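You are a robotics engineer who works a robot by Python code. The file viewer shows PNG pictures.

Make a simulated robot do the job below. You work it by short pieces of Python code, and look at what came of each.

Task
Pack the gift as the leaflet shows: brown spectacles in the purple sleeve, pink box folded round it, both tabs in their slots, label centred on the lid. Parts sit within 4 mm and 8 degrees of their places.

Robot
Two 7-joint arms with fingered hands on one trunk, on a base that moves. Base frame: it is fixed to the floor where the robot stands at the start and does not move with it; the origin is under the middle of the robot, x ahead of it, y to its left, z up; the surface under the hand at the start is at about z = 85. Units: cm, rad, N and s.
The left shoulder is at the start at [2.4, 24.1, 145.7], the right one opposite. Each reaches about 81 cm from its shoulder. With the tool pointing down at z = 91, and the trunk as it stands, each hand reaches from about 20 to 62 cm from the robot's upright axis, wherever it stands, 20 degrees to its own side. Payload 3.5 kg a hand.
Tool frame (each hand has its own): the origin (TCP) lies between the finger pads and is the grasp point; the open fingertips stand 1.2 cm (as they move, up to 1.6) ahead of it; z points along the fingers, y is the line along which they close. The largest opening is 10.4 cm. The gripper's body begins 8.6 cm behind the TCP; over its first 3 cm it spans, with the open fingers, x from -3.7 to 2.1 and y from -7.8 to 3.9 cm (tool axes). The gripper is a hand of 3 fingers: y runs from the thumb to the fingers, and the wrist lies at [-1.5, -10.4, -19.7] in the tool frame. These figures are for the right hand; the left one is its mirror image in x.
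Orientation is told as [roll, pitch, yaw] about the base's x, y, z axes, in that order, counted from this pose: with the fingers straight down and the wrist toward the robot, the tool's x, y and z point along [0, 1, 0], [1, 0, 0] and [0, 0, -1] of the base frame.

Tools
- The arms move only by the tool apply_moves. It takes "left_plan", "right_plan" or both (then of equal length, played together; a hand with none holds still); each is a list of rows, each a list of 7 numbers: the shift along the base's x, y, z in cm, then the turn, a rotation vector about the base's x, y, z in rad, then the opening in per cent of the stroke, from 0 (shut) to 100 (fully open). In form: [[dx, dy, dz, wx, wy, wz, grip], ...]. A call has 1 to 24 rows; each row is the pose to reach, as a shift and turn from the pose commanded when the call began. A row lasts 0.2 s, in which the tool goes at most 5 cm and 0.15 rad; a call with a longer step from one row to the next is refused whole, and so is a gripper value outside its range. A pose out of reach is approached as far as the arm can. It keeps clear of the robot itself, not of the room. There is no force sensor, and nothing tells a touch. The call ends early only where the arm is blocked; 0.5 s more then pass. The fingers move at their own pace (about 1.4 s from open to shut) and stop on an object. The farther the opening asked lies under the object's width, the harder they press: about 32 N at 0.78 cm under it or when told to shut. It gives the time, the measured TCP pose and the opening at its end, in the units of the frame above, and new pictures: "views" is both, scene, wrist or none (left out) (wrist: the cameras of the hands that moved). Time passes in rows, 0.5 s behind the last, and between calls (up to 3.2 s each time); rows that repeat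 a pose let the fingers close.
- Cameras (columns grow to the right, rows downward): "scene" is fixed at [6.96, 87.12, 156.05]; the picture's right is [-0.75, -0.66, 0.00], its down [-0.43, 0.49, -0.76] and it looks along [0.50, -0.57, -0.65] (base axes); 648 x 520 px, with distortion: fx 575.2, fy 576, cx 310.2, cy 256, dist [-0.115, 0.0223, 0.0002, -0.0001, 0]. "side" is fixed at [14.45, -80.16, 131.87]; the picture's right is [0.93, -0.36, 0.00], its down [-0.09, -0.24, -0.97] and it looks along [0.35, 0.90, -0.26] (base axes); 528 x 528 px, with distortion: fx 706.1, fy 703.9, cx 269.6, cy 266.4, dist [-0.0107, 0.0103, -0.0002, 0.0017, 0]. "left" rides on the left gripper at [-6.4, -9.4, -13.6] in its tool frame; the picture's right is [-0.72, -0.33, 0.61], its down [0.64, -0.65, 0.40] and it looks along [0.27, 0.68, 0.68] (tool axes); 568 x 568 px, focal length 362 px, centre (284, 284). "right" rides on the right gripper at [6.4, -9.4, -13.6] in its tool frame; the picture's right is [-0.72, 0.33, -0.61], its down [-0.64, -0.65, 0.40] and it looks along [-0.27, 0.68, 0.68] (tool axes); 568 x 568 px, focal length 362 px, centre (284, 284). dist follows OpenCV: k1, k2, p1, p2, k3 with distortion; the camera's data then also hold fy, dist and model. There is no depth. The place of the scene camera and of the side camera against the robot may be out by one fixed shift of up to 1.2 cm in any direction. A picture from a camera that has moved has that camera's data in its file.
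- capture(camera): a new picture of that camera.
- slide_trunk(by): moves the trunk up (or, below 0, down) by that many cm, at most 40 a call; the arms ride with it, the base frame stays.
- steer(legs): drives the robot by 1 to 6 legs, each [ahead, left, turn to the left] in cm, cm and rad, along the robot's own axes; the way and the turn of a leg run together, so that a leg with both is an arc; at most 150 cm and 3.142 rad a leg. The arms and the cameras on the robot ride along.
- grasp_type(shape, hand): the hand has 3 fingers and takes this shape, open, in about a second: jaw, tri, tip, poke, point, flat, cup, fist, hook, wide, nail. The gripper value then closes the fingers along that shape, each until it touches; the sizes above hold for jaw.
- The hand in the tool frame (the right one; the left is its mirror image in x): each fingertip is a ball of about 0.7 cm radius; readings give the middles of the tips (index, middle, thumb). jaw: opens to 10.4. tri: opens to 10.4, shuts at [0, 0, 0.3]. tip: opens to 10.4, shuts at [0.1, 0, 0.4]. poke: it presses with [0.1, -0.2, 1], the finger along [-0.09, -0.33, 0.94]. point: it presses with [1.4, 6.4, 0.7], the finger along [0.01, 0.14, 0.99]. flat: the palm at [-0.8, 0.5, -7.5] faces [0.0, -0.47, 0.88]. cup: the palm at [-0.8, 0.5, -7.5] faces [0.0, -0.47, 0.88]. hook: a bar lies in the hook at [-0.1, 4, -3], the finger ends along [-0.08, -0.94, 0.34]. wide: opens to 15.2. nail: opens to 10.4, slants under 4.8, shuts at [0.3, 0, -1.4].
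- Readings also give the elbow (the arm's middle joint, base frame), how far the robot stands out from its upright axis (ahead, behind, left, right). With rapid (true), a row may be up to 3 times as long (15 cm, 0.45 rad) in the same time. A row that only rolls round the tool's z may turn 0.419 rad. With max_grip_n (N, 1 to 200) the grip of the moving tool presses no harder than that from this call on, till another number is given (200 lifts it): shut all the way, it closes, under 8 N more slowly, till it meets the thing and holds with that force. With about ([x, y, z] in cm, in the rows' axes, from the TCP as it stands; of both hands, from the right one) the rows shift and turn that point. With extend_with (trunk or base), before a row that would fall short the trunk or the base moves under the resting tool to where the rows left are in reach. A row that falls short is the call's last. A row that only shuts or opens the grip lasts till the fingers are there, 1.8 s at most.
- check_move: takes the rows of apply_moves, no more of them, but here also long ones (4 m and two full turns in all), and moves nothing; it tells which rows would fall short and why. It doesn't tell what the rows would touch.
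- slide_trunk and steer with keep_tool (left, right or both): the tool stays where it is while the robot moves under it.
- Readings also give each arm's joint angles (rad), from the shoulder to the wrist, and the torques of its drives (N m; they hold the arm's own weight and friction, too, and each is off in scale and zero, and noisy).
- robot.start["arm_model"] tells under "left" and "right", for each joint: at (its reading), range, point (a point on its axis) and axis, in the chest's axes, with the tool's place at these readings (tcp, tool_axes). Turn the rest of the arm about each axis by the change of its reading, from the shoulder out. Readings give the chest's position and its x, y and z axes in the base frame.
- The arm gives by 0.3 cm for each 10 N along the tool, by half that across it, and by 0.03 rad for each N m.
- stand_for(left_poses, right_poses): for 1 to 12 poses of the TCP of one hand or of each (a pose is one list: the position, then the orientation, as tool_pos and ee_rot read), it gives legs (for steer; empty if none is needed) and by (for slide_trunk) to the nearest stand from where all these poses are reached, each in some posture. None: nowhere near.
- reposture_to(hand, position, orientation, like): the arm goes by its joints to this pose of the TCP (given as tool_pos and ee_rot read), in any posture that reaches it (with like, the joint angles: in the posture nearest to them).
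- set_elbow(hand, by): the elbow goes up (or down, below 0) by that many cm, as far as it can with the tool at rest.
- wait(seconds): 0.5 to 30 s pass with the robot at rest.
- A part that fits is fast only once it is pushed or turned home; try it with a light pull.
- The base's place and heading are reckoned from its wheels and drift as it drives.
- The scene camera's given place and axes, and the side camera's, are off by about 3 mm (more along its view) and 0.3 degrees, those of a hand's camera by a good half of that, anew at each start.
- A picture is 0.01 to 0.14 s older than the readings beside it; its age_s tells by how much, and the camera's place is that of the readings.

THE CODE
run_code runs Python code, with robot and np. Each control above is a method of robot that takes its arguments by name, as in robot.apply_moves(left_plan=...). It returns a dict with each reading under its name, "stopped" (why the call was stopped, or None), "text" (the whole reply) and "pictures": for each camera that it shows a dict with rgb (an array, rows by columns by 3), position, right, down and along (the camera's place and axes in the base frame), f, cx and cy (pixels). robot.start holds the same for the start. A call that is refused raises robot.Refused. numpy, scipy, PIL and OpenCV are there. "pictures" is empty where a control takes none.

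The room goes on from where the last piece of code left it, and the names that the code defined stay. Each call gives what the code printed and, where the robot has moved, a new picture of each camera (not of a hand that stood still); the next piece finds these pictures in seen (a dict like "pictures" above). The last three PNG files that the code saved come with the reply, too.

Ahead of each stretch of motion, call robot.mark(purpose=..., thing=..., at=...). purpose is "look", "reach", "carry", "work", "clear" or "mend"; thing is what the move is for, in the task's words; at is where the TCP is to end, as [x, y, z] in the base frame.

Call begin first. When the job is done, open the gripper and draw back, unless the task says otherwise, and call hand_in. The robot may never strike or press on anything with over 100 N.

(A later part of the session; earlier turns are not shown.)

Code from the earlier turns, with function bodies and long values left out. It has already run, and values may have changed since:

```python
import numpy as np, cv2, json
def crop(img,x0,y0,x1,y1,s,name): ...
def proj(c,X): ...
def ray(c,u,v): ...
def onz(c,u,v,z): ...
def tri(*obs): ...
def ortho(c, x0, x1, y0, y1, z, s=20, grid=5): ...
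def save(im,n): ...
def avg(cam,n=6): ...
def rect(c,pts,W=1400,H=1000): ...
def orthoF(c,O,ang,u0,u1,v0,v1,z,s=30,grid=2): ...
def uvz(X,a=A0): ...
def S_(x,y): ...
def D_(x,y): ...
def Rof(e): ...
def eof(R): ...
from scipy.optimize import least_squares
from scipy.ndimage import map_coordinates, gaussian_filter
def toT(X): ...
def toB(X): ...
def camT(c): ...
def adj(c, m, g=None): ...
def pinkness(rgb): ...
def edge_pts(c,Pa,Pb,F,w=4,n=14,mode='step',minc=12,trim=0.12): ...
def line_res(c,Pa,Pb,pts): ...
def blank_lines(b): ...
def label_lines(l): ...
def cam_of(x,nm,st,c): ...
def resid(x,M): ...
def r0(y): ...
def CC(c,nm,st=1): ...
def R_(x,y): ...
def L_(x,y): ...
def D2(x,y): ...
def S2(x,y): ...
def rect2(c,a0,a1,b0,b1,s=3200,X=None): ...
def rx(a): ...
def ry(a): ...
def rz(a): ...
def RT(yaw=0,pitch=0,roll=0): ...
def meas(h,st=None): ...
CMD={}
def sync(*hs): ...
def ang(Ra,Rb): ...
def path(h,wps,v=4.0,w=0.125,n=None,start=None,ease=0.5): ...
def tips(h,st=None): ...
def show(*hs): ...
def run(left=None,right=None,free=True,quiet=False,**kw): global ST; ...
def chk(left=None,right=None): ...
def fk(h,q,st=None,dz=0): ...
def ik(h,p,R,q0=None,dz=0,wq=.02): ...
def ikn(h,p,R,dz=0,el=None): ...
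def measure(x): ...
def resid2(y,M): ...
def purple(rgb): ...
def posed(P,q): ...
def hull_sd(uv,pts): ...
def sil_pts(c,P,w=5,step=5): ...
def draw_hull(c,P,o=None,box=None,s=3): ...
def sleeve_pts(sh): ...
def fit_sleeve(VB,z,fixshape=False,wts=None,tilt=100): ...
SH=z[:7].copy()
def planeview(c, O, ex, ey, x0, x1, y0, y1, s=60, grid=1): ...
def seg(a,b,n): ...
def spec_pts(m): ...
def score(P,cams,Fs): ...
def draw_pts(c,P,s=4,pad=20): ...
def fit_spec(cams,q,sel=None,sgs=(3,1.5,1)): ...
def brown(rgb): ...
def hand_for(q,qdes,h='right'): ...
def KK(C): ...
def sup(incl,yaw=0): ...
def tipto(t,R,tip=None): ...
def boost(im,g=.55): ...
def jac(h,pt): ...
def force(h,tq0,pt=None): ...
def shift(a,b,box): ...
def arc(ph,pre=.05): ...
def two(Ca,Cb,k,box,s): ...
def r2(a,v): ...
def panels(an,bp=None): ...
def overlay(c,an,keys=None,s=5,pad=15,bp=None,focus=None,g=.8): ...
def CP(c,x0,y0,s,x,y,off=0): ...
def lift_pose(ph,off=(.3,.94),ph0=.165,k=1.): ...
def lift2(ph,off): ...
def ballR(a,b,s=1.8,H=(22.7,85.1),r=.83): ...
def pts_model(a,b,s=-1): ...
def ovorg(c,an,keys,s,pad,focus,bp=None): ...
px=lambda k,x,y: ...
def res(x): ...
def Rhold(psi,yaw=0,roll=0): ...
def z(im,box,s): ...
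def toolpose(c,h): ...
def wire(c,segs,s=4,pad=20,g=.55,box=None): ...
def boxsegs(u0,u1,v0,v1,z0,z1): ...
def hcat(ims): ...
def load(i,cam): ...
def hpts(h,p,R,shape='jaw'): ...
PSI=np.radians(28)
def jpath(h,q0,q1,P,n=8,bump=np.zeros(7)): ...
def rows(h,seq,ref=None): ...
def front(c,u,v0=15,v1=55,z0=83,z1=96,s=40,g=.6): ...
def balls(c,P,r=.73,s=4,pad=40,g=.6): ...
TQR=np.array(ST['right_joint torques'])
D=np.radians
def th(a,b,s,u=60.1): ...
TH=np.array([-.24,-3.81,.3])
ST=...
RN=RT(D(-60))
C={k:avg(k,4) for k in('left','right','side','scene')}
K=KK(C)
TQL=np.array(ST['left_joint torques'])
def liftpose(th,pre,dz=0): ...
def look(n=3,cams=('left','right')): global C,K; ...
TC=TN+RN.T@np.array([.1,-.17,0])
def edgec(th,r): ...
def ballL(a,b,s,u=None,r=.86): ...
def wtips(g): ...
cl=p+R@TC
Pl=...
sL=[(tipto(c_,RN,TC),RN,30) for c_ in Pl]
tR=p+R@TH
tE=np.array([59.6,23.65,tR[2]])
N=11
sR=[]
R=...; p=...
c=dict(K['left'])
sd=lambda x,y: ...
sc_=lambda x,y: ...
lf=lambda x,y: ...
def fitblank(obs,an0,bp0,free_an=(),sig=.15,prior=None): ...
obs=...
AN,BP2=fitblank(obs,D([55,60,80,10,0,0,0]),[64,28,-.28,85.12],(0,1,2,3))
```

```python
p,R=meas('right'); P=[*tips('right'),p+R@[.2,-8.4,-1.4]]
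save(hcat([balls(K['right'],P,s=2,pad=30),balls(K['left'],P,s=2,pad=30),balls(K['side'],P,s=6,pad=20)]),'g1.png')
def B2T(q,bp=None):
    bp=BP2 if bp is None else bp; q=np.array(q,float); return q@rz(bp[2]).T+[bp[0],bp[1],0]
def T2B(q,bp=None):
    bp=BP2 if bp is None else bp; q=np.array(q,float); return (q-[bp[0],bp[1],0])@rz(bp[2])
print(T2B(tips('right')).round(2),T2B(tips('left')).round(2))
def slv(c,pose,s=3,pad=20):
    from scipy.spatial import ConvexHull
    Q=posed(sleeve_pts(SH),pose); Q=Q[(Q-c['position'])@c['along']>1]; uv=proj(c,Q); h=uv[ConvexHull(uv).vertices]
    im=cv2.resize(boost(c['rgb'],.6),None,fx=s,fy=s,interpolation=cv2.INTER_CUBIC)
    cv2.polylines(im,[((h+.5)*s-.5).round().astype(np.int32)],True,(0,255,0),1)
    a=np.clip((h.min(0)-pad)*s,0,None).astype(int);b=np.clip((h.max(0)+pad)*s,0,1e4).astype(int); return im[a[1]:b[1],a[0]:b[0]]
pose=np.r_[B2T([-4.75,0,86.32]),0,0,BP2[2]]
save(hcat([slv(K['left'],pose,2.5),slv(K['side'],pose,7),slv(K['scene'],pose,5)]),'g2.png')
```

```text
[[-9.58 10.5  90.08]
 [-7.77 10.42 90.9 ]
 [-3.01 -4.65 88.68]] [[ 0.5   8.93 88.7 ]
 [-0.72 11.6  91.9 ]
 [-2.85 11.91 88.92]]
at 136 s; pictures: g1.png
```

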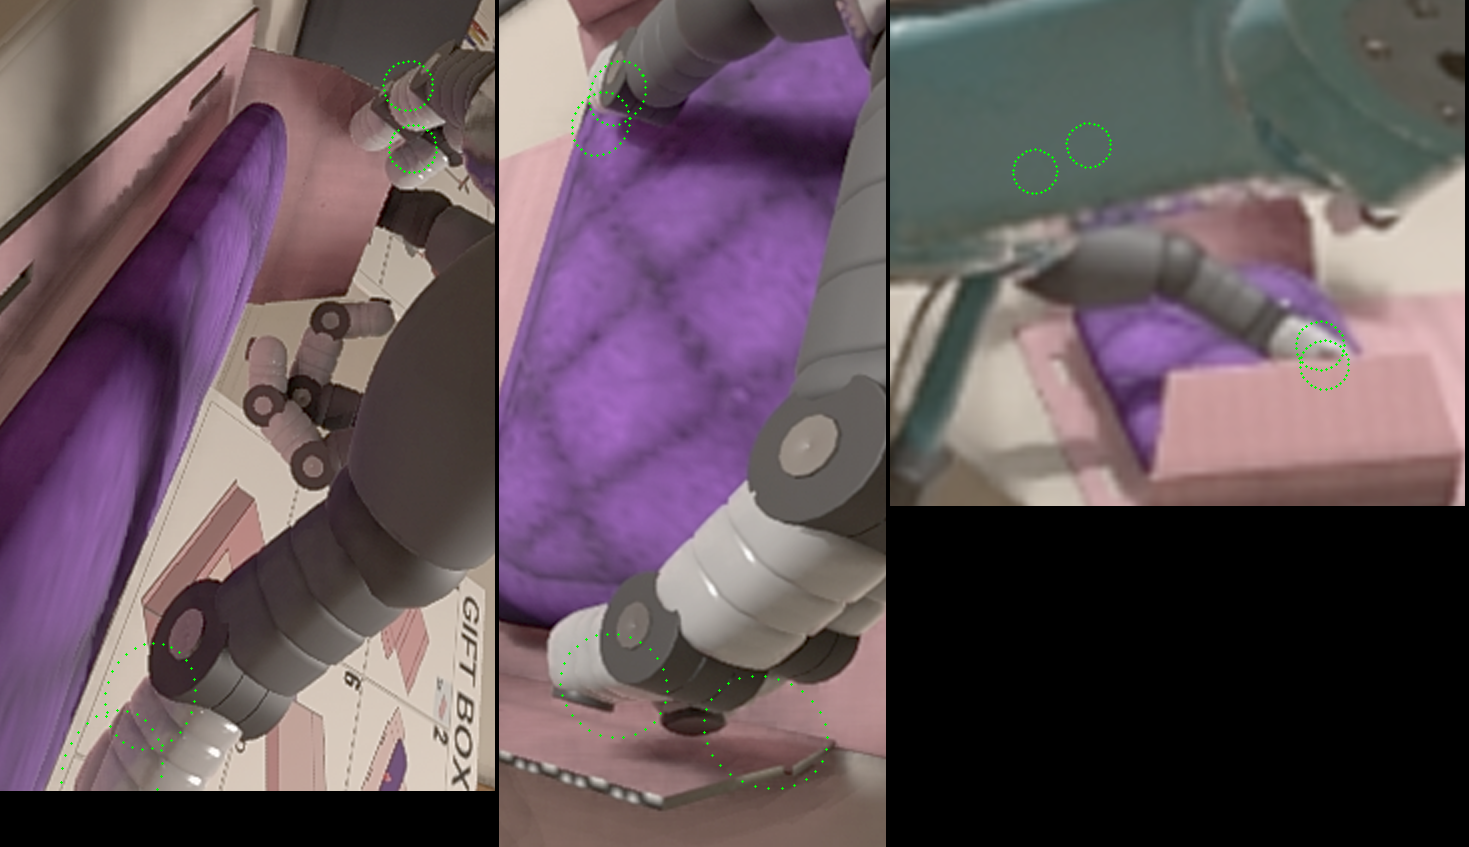

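View /workdir/runs/start0/g2.png

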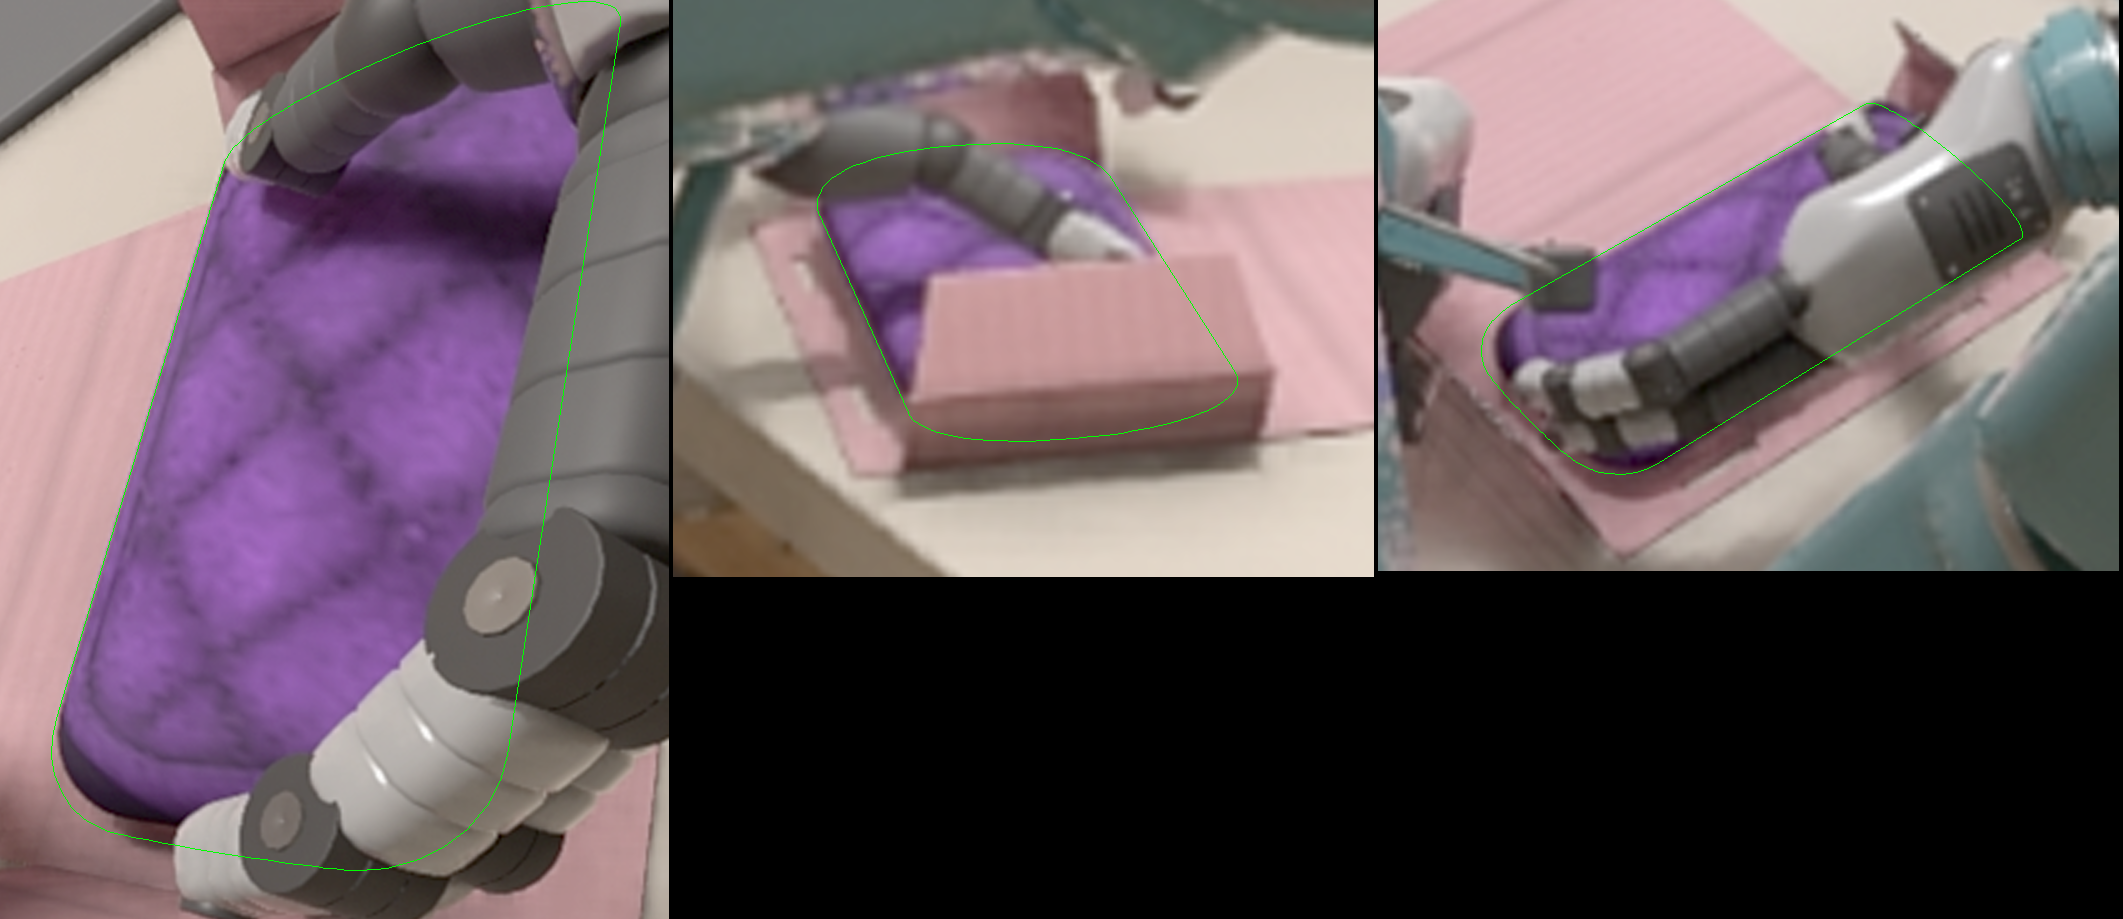

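```python
zz,OB=fit_sleeve([K['left'],K['right'],K['scene'],K['side']],np.r_[SH,pose+[*(rz(BP2[2])@[0,-.35,0]),0,0,0]],fixshape=True)
print(T2B(zz[7:10]),zz[12]-BP2[2])
def slv2(c,pose,o,s=3,pad=20):
    from scipy.spatial import ConvexHull
    Q=posed(sleeve_pts(SH),pose); Q=Q[(Q-c['position'])@c['along']>1]; uv=proj(c,Q); h=uv[ConvexHull(uv).vertices]
    im=cv2.resize(boost(c['rgb'],.6),None,fx=s,fy=s,interpolation=cv2.INTER_CUBIC)
    cv2.polylines(im,[((h+.5)*s-.5).round().astype(np.int32)],True,(0,255,0),1)
    for x in o: cv2.circle(im,tuple(((x+.5)*s-.5).round().astype(int)),2,(255,255,0),-1)
    a=np.clip((h.min(0)-pad)*s,0,None).astype(int);b=np.clip((h.max(0)+pad)*s,0,1e4).astype(int); return im[a[1]:b[1],a[0]:b[0]]
save(hcat([slv2(K['left'],zz[7:],OB[0],2.5),slv2(K['right'],zz[7:],OB[1],2.2),slv2(K['scene'],zz[7:],OB[2],5)]),'g3.png')
```

```text
[4.232 1.189 2.138 8.89  2.168 1.393 0.164] [59.394 29.208 86.518 -0.009  0.001 -0.312] 0.18 [37, 95, 28, 13]
[-4.939 -0.291 86.518] -0.009964393947758499
at 136 s; pictures: none, as the robot has not moved
```

View /workdir/runs/start0/g3.png

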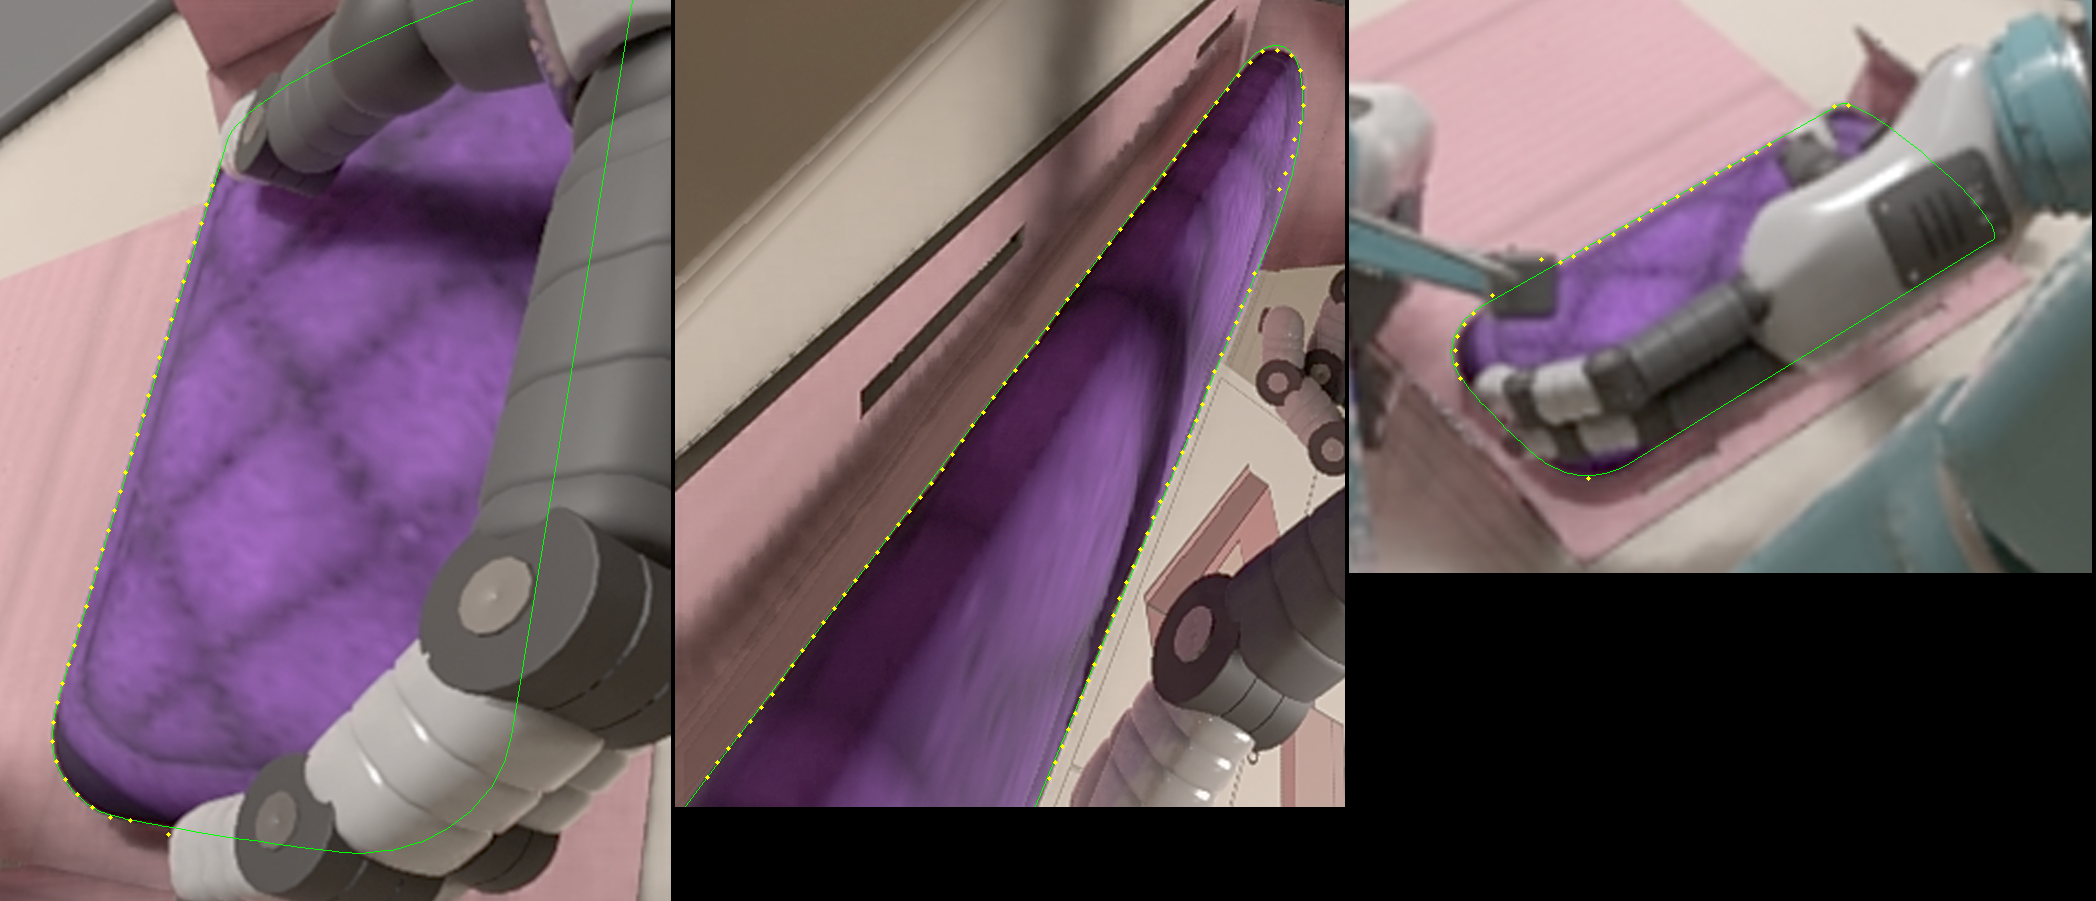

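```python
sync('left','right'); TQR=np.array(ST['right_joint torques'])
TW=np.array([.2,-8.35,-1.35])
def ballB(sd_,a,b,s,x,r=.86,bp=None):
    q=ballR(D(a),D(b),s,H=(0,85.1),r=r); return B2T([x,sd_*(9.55-q[1]),q[2]],bp)
R5=Rhold(PSI,.1,.16); tS=B2T([-4.85,-5.5,88.0]); p,R=CMD['right']; t0=p+R@TW; print(t0,tS)
sR=path('right',[(tipto((t0+tS)/2*[1,1,0]+[0,0,88.9],Rhold(PSI,.06,.14),TW),Rhold(PSI,.06,.14),100,.6),(tipto(tS+[0,0,.65],R5,TW),R5,100,.6),(tipto(tS,R5,TW),R5,100,.3)],ease=0)
c0=ballB(1,64,0,2.8,-2.7); print(T2B(c0))
sL=path('left',[(tipto(c0,RN,TC),RN,30,.5)],n=4); sL=[(*CMD['left'],30)]*(len(sR)-2)+sL
robot.mark(purpose='mend',thing='left top flap of the pink box',at=toB(sL[-1][0]).tolist())
run(left=sL,right=sR,free=False)
print(force('left',TQL,tips('left')[2]),force('right',TQR,tips('right')[2]))
look(3,('left','right','side','scene'))
save(hcat([overlay(K[k],AN,['base','wallL','flapL'],s=s,bp=BP2) for k,s in(('left',1.7),('right',1.7))]),'h1.png')
```

```text
[59.511 23.411 88.489] [57.928 24.209 88.   ]
[-2.7   12.866 89.936]
left tcp [66.74 39.39 88.5 ] rpy [ 0.005 -0.001 -1.047] err [ 0.06 -0.02  0.08] [ 0.002 -0.005  0.   ] w 3.14 nail
   tips [[67.68, 37.3, 89.94], [67.3, 40.21, 93.14], [65.41, 41.4, 90.0]] tool [[-0.22, 2.28, -1.44], [0.92, -0.42, -4.64], [-0.14, -2.4, -1.5]]
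   q [0.552, 0.522, -0.731, 1.785, 0.888, -1.157, -0.305] tq [10.79, 1.94, 3.15, 3.43, 0.31, 0.81, 0.03] elbow [ 42.  67. 105.]
right tcp [58.19 32.7  88.98] rpy [-1.077 -0.162  1.669] err [-0.19  0.09  0.1 ] [ 0.001  0.005 -0.001] w 15.18 wide
   tips [[55.84, 40.68, 90.43], [56.73, 40.48, 91.91], [57.74, 24.22, 88.21]] tool [[0.64, 8.3, -1.42], [-1.1, 8.25, -1.38], [0.08, -8.41, -1.41]]
   q [0.998, 0.463, -2.068, 1.99, -0.815, -0.955, 0.675] tq [8.74, -0.16, 4.24, 3.72, -0.42, -0.26, 0.1] elbow [ 48.  -6. 109.]
t 137.8 chest [ 24.9  29.6 127.8] stopped None
[ 1.5 -2.1 -0.1] [-2.5 -1.4  1.1]
at 138 s; pictures: scene, right, left, side, h1.png
```

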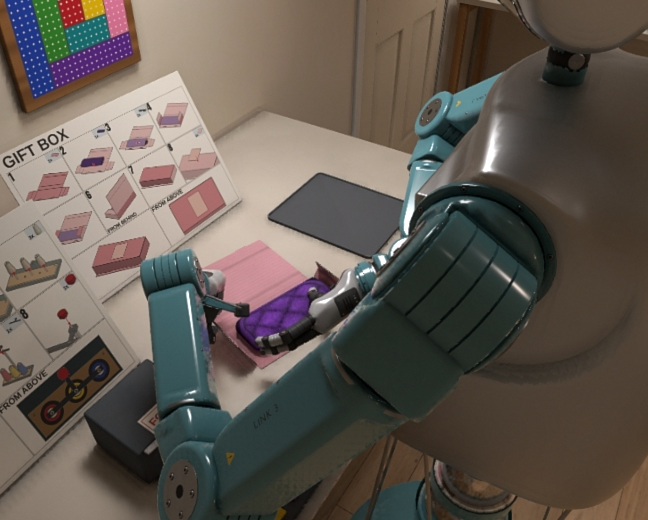

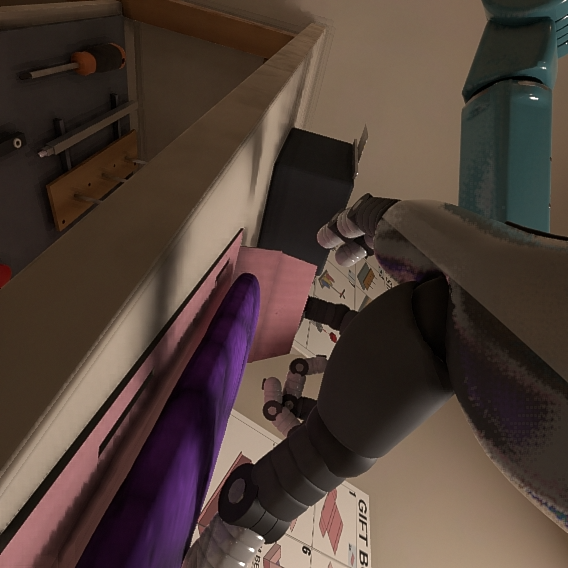

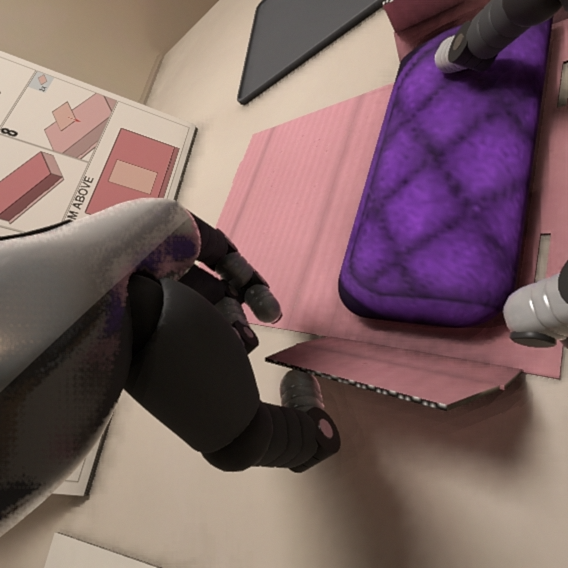

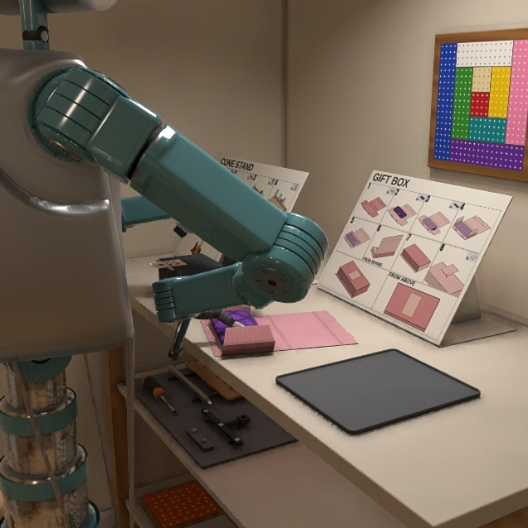

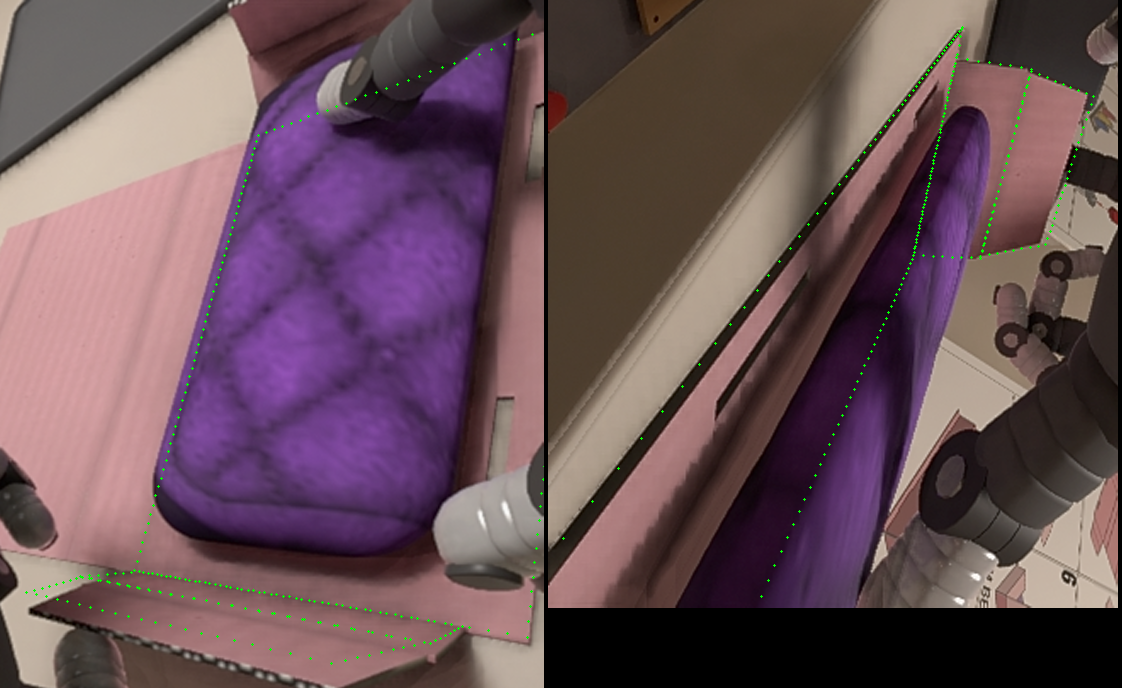

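```python
c=dict(K['left']); c['rgb']=boost(c['rgb'],.7)
a=orthoF(c,BP2[:2],BP2[2],-12,3,-14,14,85.12,s=55,grid=1); save(a,'h2.png'); print(T2B(c['position']))
```

```text
[-12.34   13.195 101.841]
at 138 s; pictures: h2.png
```

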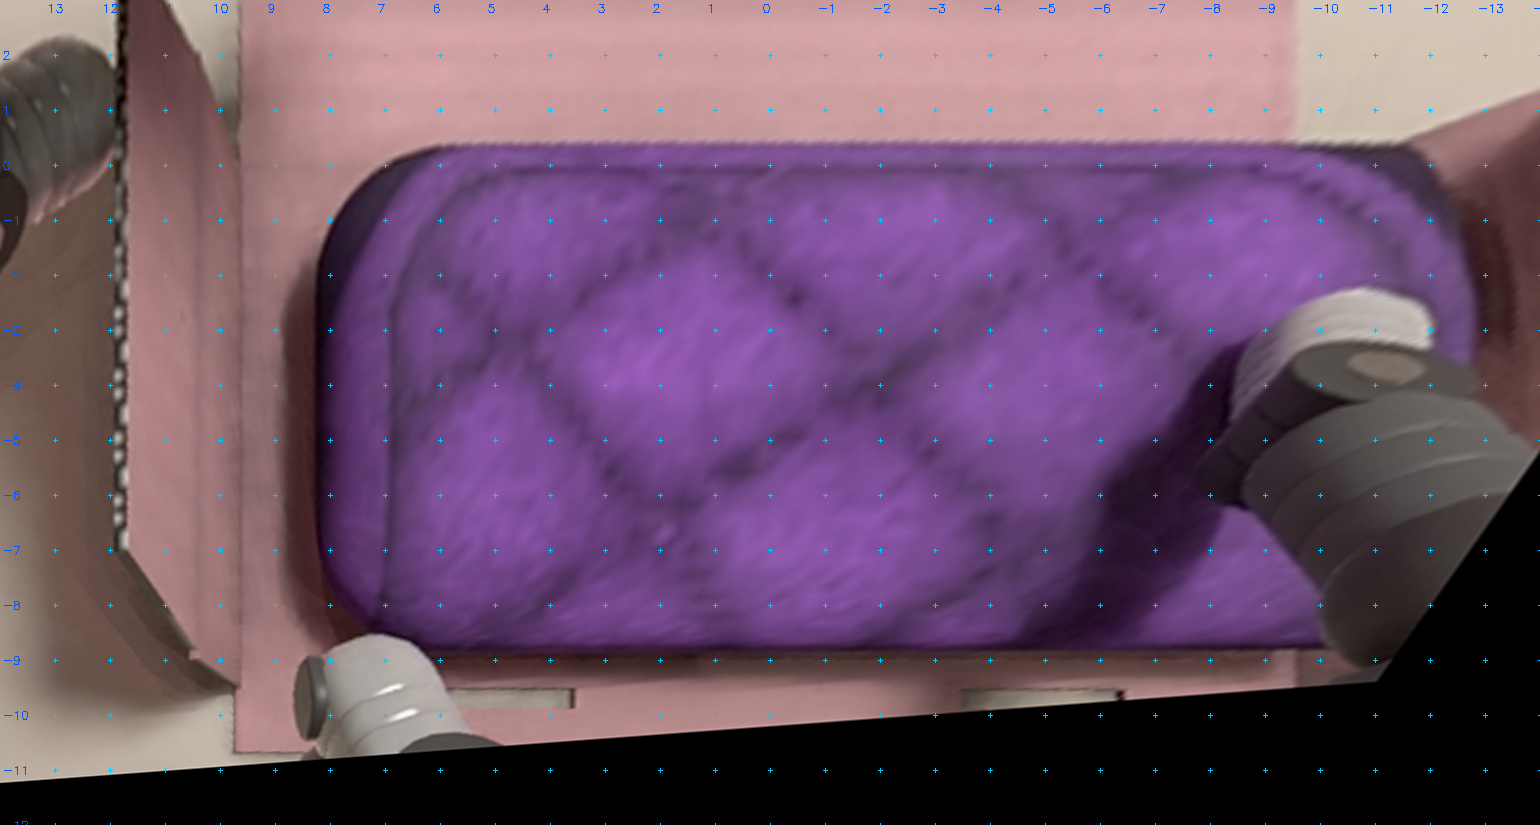

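```python
TW=np.array([.1,-8.4,-1.4]); IW=np.array([.64,8.3,-1.42])
p,R=CMD['right']; sR=path('right',[(p+[0,0,-.4],R,100,.25)],n=2)
P=[ballB(1,*q,-2.6) for q in((72,0,2.75),(88,12,2.6),(100,32,2.4),(104,58,2.15),(104,79,1.95))]; print(T2B(P).round(2))
sL=[(*CMD['left'],30)]*2+path('left',[(tipto(c_,RN,TC),RN,30,v) for c_,v in zip(P,(.7,1.1,1.1,1.0,.6))],ease=0)
robot.mark(purpose='mend',thing='left top flap of the pink box',at=toB(sL[-1][0]).tolist())
run(left=sL,right=sR,free=False)
print(force('left',TQL,tips('left')[2]),force('right',TQR,tips('right')[2]))
look(3,('left','right','side','scene'))
def frontB(c,x,y0=-12,y1=13,z0=84,z1=92,s=70,g=.6,bp=None):
    bp=BP2 if bp is None else bp; c=dict(c); c['rgb']=boost(c['rgb'],g); return planeview(c,B2T([x,0,0],bp),-rz(bp[2])[:,1],(0,0,1),-y1,-y0,z0,z1,s=s)
save(hcat([frontB(K['right'],-9.3,-3,13),z(C['left']['rgb'],(230,250,568,520),2.1)]),'h3.png'); print(T2B(tips('left')[2]))
```

```text
[[-2.6  12.14 90.3 ]
 [-2.6  10.05 90.81]
 [-2.6   8.06 90.41]
 [-2.6   7.05 89.49]
 [-2.6   6.83 88.77]]
left tcp [64.95 33.53 87.45] rpy [ 0.005 -0.001 -1.047] err [-0.03 -0.09  0.2 ] [ 0.002 -0.005  0.   ] w 3.08 nail
   tips [[65.89, 31.44, 88.89], [65.51, 34.35, 92.09], [63.59, 35.38, 88.98]] tool [[-0.22, 2.28, -1.44], [0.92, -0.42, -4.64], [-0.24, -2.28, -1.53]]
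   q [0.548, 0.394, -0.813, 1.78, 0.737, -1.168, -0.195] tq [8.87, 0.2, 2.23, 3.21, 0.3, 0.57, 0.01] elbow [ 42.  63. 103.]
right tcp [58.33 32.64 88.72] rpy [-1.078 -0.15   1.667] err [-0.04  0.03  0.24] [-0.01   0.003 -0.003] w 15.18 wide
   tips [[56.0, 40.64, 90.07], [56.88, 40.45, 91.56], [57.76, 24.12, 88.32]] tool [[0.64, 8.3, -1.42], [-1.1, 8.25, -1.38], [-0.11, -8.39, -1.63]]
   q [0.998, 0.457, -2.068, 1.979, -0.806, -0.955, 0.667] tq [7.18, 0.12, 2.92, 3.28, 0.37, 0.06, 0.58] elbow [ 49.  -6. 110.]
t 140.3 chest [ 24.9  29.6 127.8] stopped None
[ 0.9 -4.7 -3.6] [-3. -1. -4.]
[-2.766  6.854 88.977]
at 140 s; pictures: scene, left, side, h3.png
```

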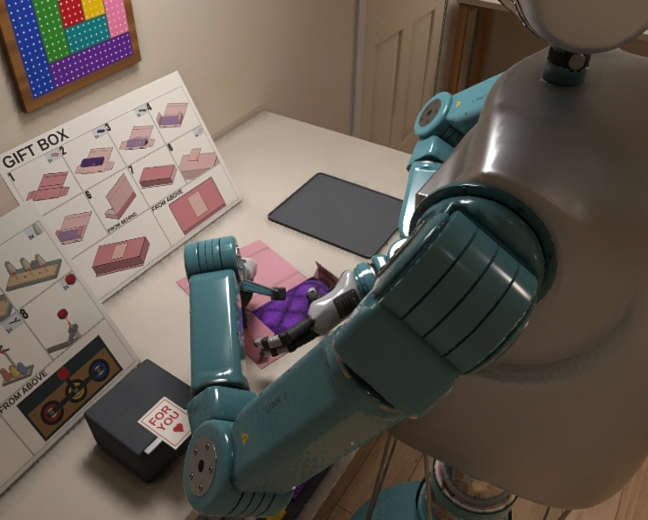

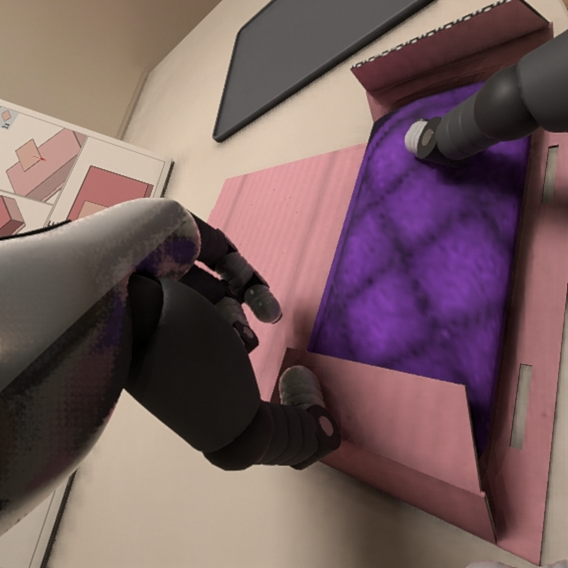

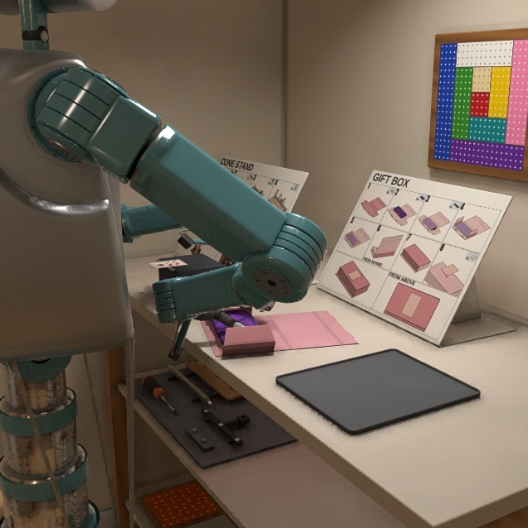

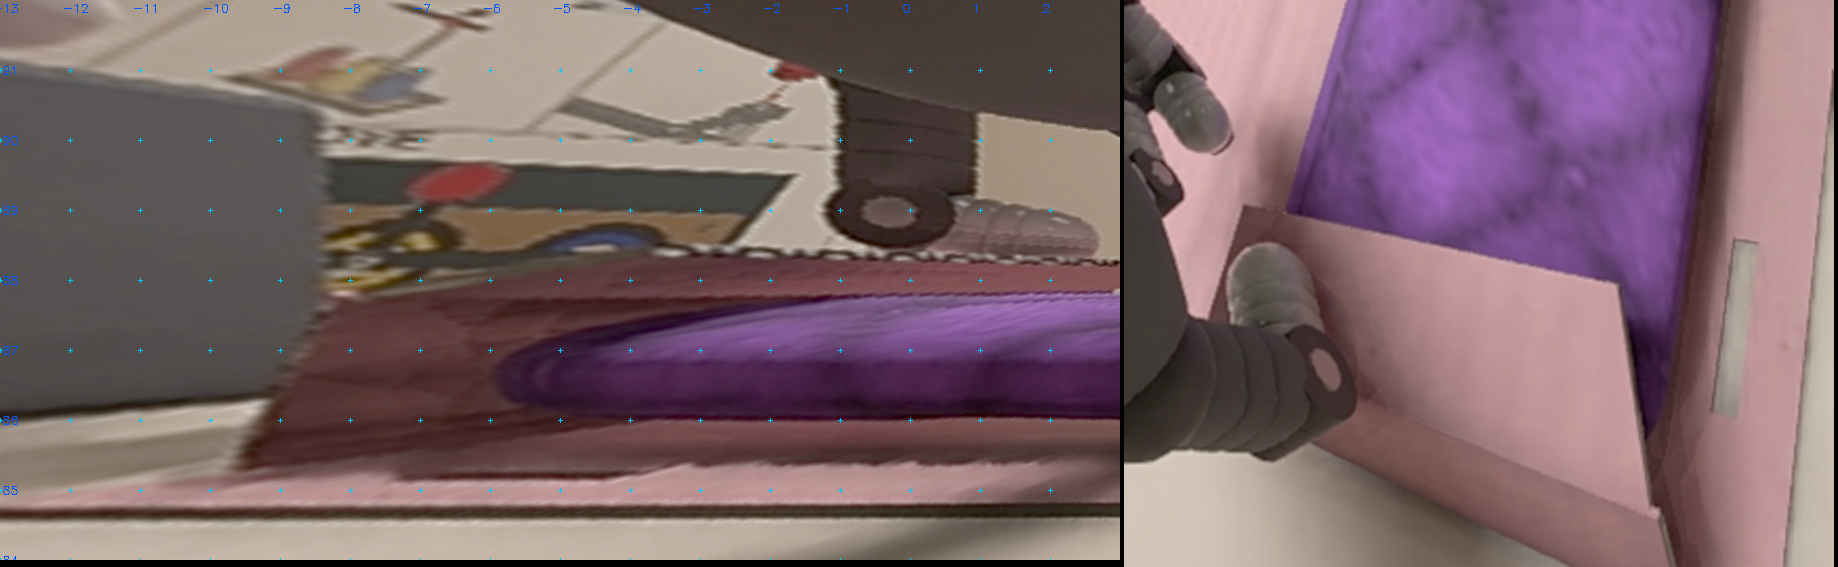

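```python
from scipy.ndimage import gaussian_filter
def grad_pts(c,Pa,Pb,w=5,step=5,ming=4):
    if min((Pa-c['position'])@c['along'],(Pb-c['position'])@c['along'])<2: 
        ts=np.linspace(0,1,40); ok=((Pa+(Pb-Pa)*ts[:,None])-c['position'])@c['along']>2
        if ok.sum()<4: return np.zeros((0,2))
        Pa,Pb=Pa+(Pb-Pa)*ts[ok][0],Pa+(Pb-Pa)*ts[ok][-1]
    L=np.linalg.norm(np.diff(proj(c,np.array([Pa,Pb])),axis=0)); n=int(np.clip(L/step,3,60))
    ts=np.linspace(.08,.92,n); Q=Pa+(Pb-Pa)*ts[:,None]; uv=proj(c,Q); d=proj(c,Q+(Pb-Pa)*.01)-uv; d/=np.linalg.norm(d,axis=1)[:,None]; nr=np.c_[-d[:,1],d[:,0]]
    f=c['rgb'].astype(float); Hh,W=f.shape[:2]; s=np.arange(-w-2,w+2.01,.5); out=[]
    for p,q,t in zip(uv,nr,d):
        if not(w+3<p[0]<W-w-4 and w+3<p[1]<Hh-w-4): continue
        pr=np.stack([np.mean([map_coordinates(f[...,ch],[p[1]+q[1]*s+t[1]*k,p[0]+q[0]*s+t[0]*k],order=1) for k in(-1,0,1)],0) for ch in range(3)],1)
        pk=(pr[:,0]-pr[:,1])/(pr.sum(1)+20); pink=(pk>.095)&(pr[:,2]<pr[:,0]*.86)
        if not(pink[:4].all() or pink[-4:].all()): continue
        g=np.linalg.norm(pr[2:]-pr[:-2],axis=1); sg=s[1:-1]; g[abs(sg)>w]=0; i=g.argmax()
        if g[i]<ming: continue
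        m=(abs(sg-sg[i])<=1.5)&(g>.4*g[i]); out.append(p+q*(g[m]@sg[m])/g[m].sum())
    return np.array(out).reshape(-1,2)
def autofit(cams,an0,bp0,edges,free_an=(),ws=(8,5,3),freez=False,verbose=True):
    an=np.array(an0,float); bp=list(bp0); fa=list(free_an)
    for w in ws:
        Pn=panels(an,bp); OBS=[]
        for k in cams:
            c=K[k]; ww=w if k in('left','right') else max(2,w//2)
            for nm,i in edges:
                o=grad_pts(c,Pn[nm][i],Pn[nm][(i+1)%4],ww,5 if k in('left','right') else 3)
                if len(o)>1: OBS.append((k,nm,i,o))
        def res(x):
            a=an.copy(); a[fa]=x[4:]; Pn=panels(a,x[:4])
            r=np.concatenate([line_res(K[k],Pn[nm][i],Pn[nm][(i+1)%4],o) for k,nm,i,o in OBS])
            return np.r_[np.sign(r)*np.sqrt(np.log1p((r/(w/5))**2)),(x[3]-bp0[3])*(5 if freez else 1000),(x[4:]-np.array(an0)[fa])*.5]
        r=least_squares(res,np.r_[bp,an[fa]],x_scale=[1,1,.1,1]+[.3]*len(fa)); bp=list(r.x[:4]); an[fa]=r.x[4:]
    if verbose: print('bp',np.round(bp,3),'an',np.degrees(an).round(1),'n',sum(len(o[3]) for o in OBS),'med',np.median(abs(r.fun)).round(2))
    return an,bp
EB=[('base',0),('base',1),('base',3),('slotL',0),('slotL',2),('slotR',0),('slotR',2),('slotL',1),('slotL',3),('slotR',1),('slotR',3)]
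EL=[('wallL',0),('wallL',1),('flapL',0),('flapL',1),('flapL',2)]; ER=[('wallR',0),('wallR',1),('wallR',2),('flapR',0),('flapR',1),('flapR',2)]
EF=[('back',0),('back',2),('lid',0),('lid',2),('front',0),('front',1),('front',2)]
AN,BP3=autofit(['left'],D([54,65,118,49,0,0,0]),BP2,EB+EL+ER+EF,(0,1,2,3))
autofit(['side','scene'],AN,BP3,EB+ER+EF,(0,1))
def sleeve_off(bp,cams=('left',),y0=-.2):
    z0=np.r_[B2T([-4.8,y0,bp[3]+1.2],bp),0,0,bp[2]]; P=sleeve_pts(SH); x=z0[[0,1,5]]
    mk=lambda x:np.r_[x[0],x[1],z0[2],0,0,x[2]]
    for w in(10,6,4):
        OB=[sil_pts(K[k],posed(P,mk(x)),w if k in('left','right') else 3,5) for k in cams]
        x=least_squares(lambda x:np.concatenate([hull_sd(proj(K[k],posed(P,mk(x))),o) for k,o in zip(cams,OB) if len(o)]),x,loss='cauchy',f_scale=.7,x_scale=[1,1,.1]).x
    print('sleeve',T2B(mk(x)[:3],bp).round(2),round(x[2]-bp[2],3)); return mk(x),OB
ps,OB=sleeve_off(BP3)
save(hcat([overlay(K['left'],AN,None,s=2,bp=BP3),slv2(K['left'],ps,OB[0],2.2)]),'h4.png')
```

```text
bp [64.22  28.025 -0.301 85.121] an [ 60.3  55.  120.3  48.3   0.    0.    0. ] n 369 med 0.73
bp [64.225 27.873 -0.296 85.121] an [ 55.8  63.3 120.3  48.3   0.    0.    0. ] n 230 med 0.47
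sleeve [-4.7  -0.46 86.32] 0.002
at 140 s; pictures: h4.png
```

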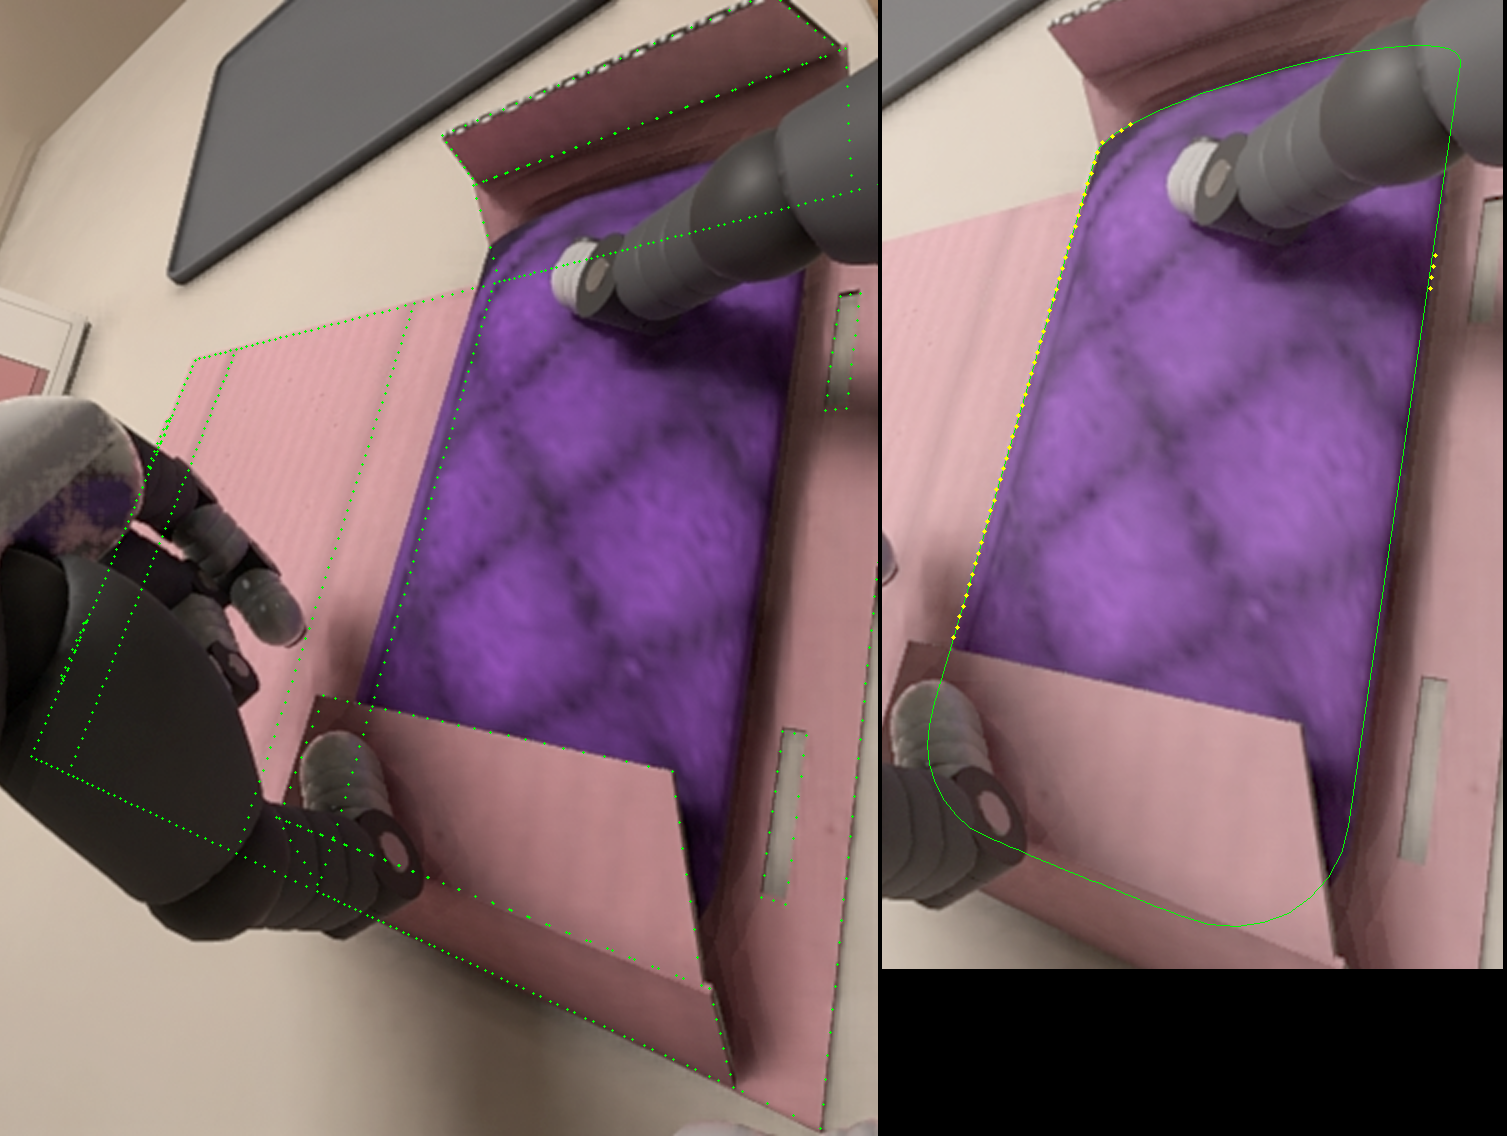

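```python
BP2=BP3
p,R=CMD['right']; sR=path('right',[(p+[0,0,-.25],R,100,.25)],n=2)
P=[ballB(1,*q,-2.6,r=.82) for q in((112,65,1.5),(96,86,1.42),(80,103,1.4),(66,117,1.4),(78,105,1.4),(90,93,1.4))]; print(T2B(P).round(2))
sL=[(*CMD['left'],30)]+path('left',[(tipto(c_,RN,TC),RN,30,v) for c_,v in zip(P,(.5,.7,.7,.6,.6,.5))],ease=0)
sL+=[(sL[-1][0]+[0,0,-.3],RN,30)]
robot.mark(purpose='mend',thing='left top flap of the pink box',at=toB(sL[-1][0]).tolist())
run(left=sL,right=sR,free=False)
print(force('left',TQL,tips('left')[2]),force('right',TQR,tips('right')[2]))
look(3,('left','right','side','scene'))
AN,BP3=autofit(['left'],D([55,64,90,95,0,0,0]),BP2,EB+EL+EF,(2,3)); ps,OB=sleeve_off(BP3)
save(hcat([frontB(K['right'],-9.3,-3,13),overlay(K['left'],AN,None,s=1.5,bp=BP3)]),'h3.png'); print(T2B(tips('left')[2]))
```

```text
[[-2.6   6.97 88.78]
 [-2.6   7.79 88.85]
 [-2.6   8.63 88.8 ]
 [-2.6   9.33 88.59]
 [-2.6   8.73 88.78]
 [-2.6   8.11 88.85]]
left tcp [65.33 34.8  87.28] rpy [ 0.005 -0.002 -1.049] err [-0.04 -0.05  0.25] [ 0.001 -0.005 -0.002] w 3.19 nail
   tips [[66.27, 32.71, 88.72], [65.9, 35.62, 91.92], [64.07, 36.81, 88.81]] tool [[-0.22, 2.28, -1.44], [0.92, -0.42, -4.64], [-0.08, -2.37, -1.54]]
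   q [0.546, 0.422, -0.799, 1.778, 0.766, -1.157, -0.222] tq [8.7, -0.32, 1.49, 3.76, 1.07, 0.8, 0.13] elbow [ 42.  64. 103.]
right tcp [58.45 32.68 88.42] rpy [-1.079 -0.14   1.672] err [0.07 0.07 0.19] [-0.02   0.001  0.002] w 15.18 wide
   tips [[56.08, 40.69, 89.68], [56.95, 40.51, 91.18], [57.92, 24.16, 88.11]] tool [[0.64, 8.3, -1.42], [-1.1, 8.25, -1.38], [-0.11, -8.39, -1.63]]
   q [1.016, 0.445, -2.087, 1.979, -0.796, -0.969, 0.672] tq [6.09, 0.57, 2.65, 2.35, 0.44, 0.26, 0.78] elbow [ 49.  -5. 110.]
t 142.6 chest [ 25.   29.4 127.6] stopped None
[-1.  -6.3 -2.6] [-1.8 -0.3 -7.1]
bp [64.412 28.059 -0.302 85.121] an [55.  64.  94.6 78.9  0.   0.   0. ] n 231 med 0.82
sleeve [-4.69 -0.55 86.32] 0.001
[-2.744  8.348 88.815]
at 143 s; pictures: scene, left, side, h3.png
```

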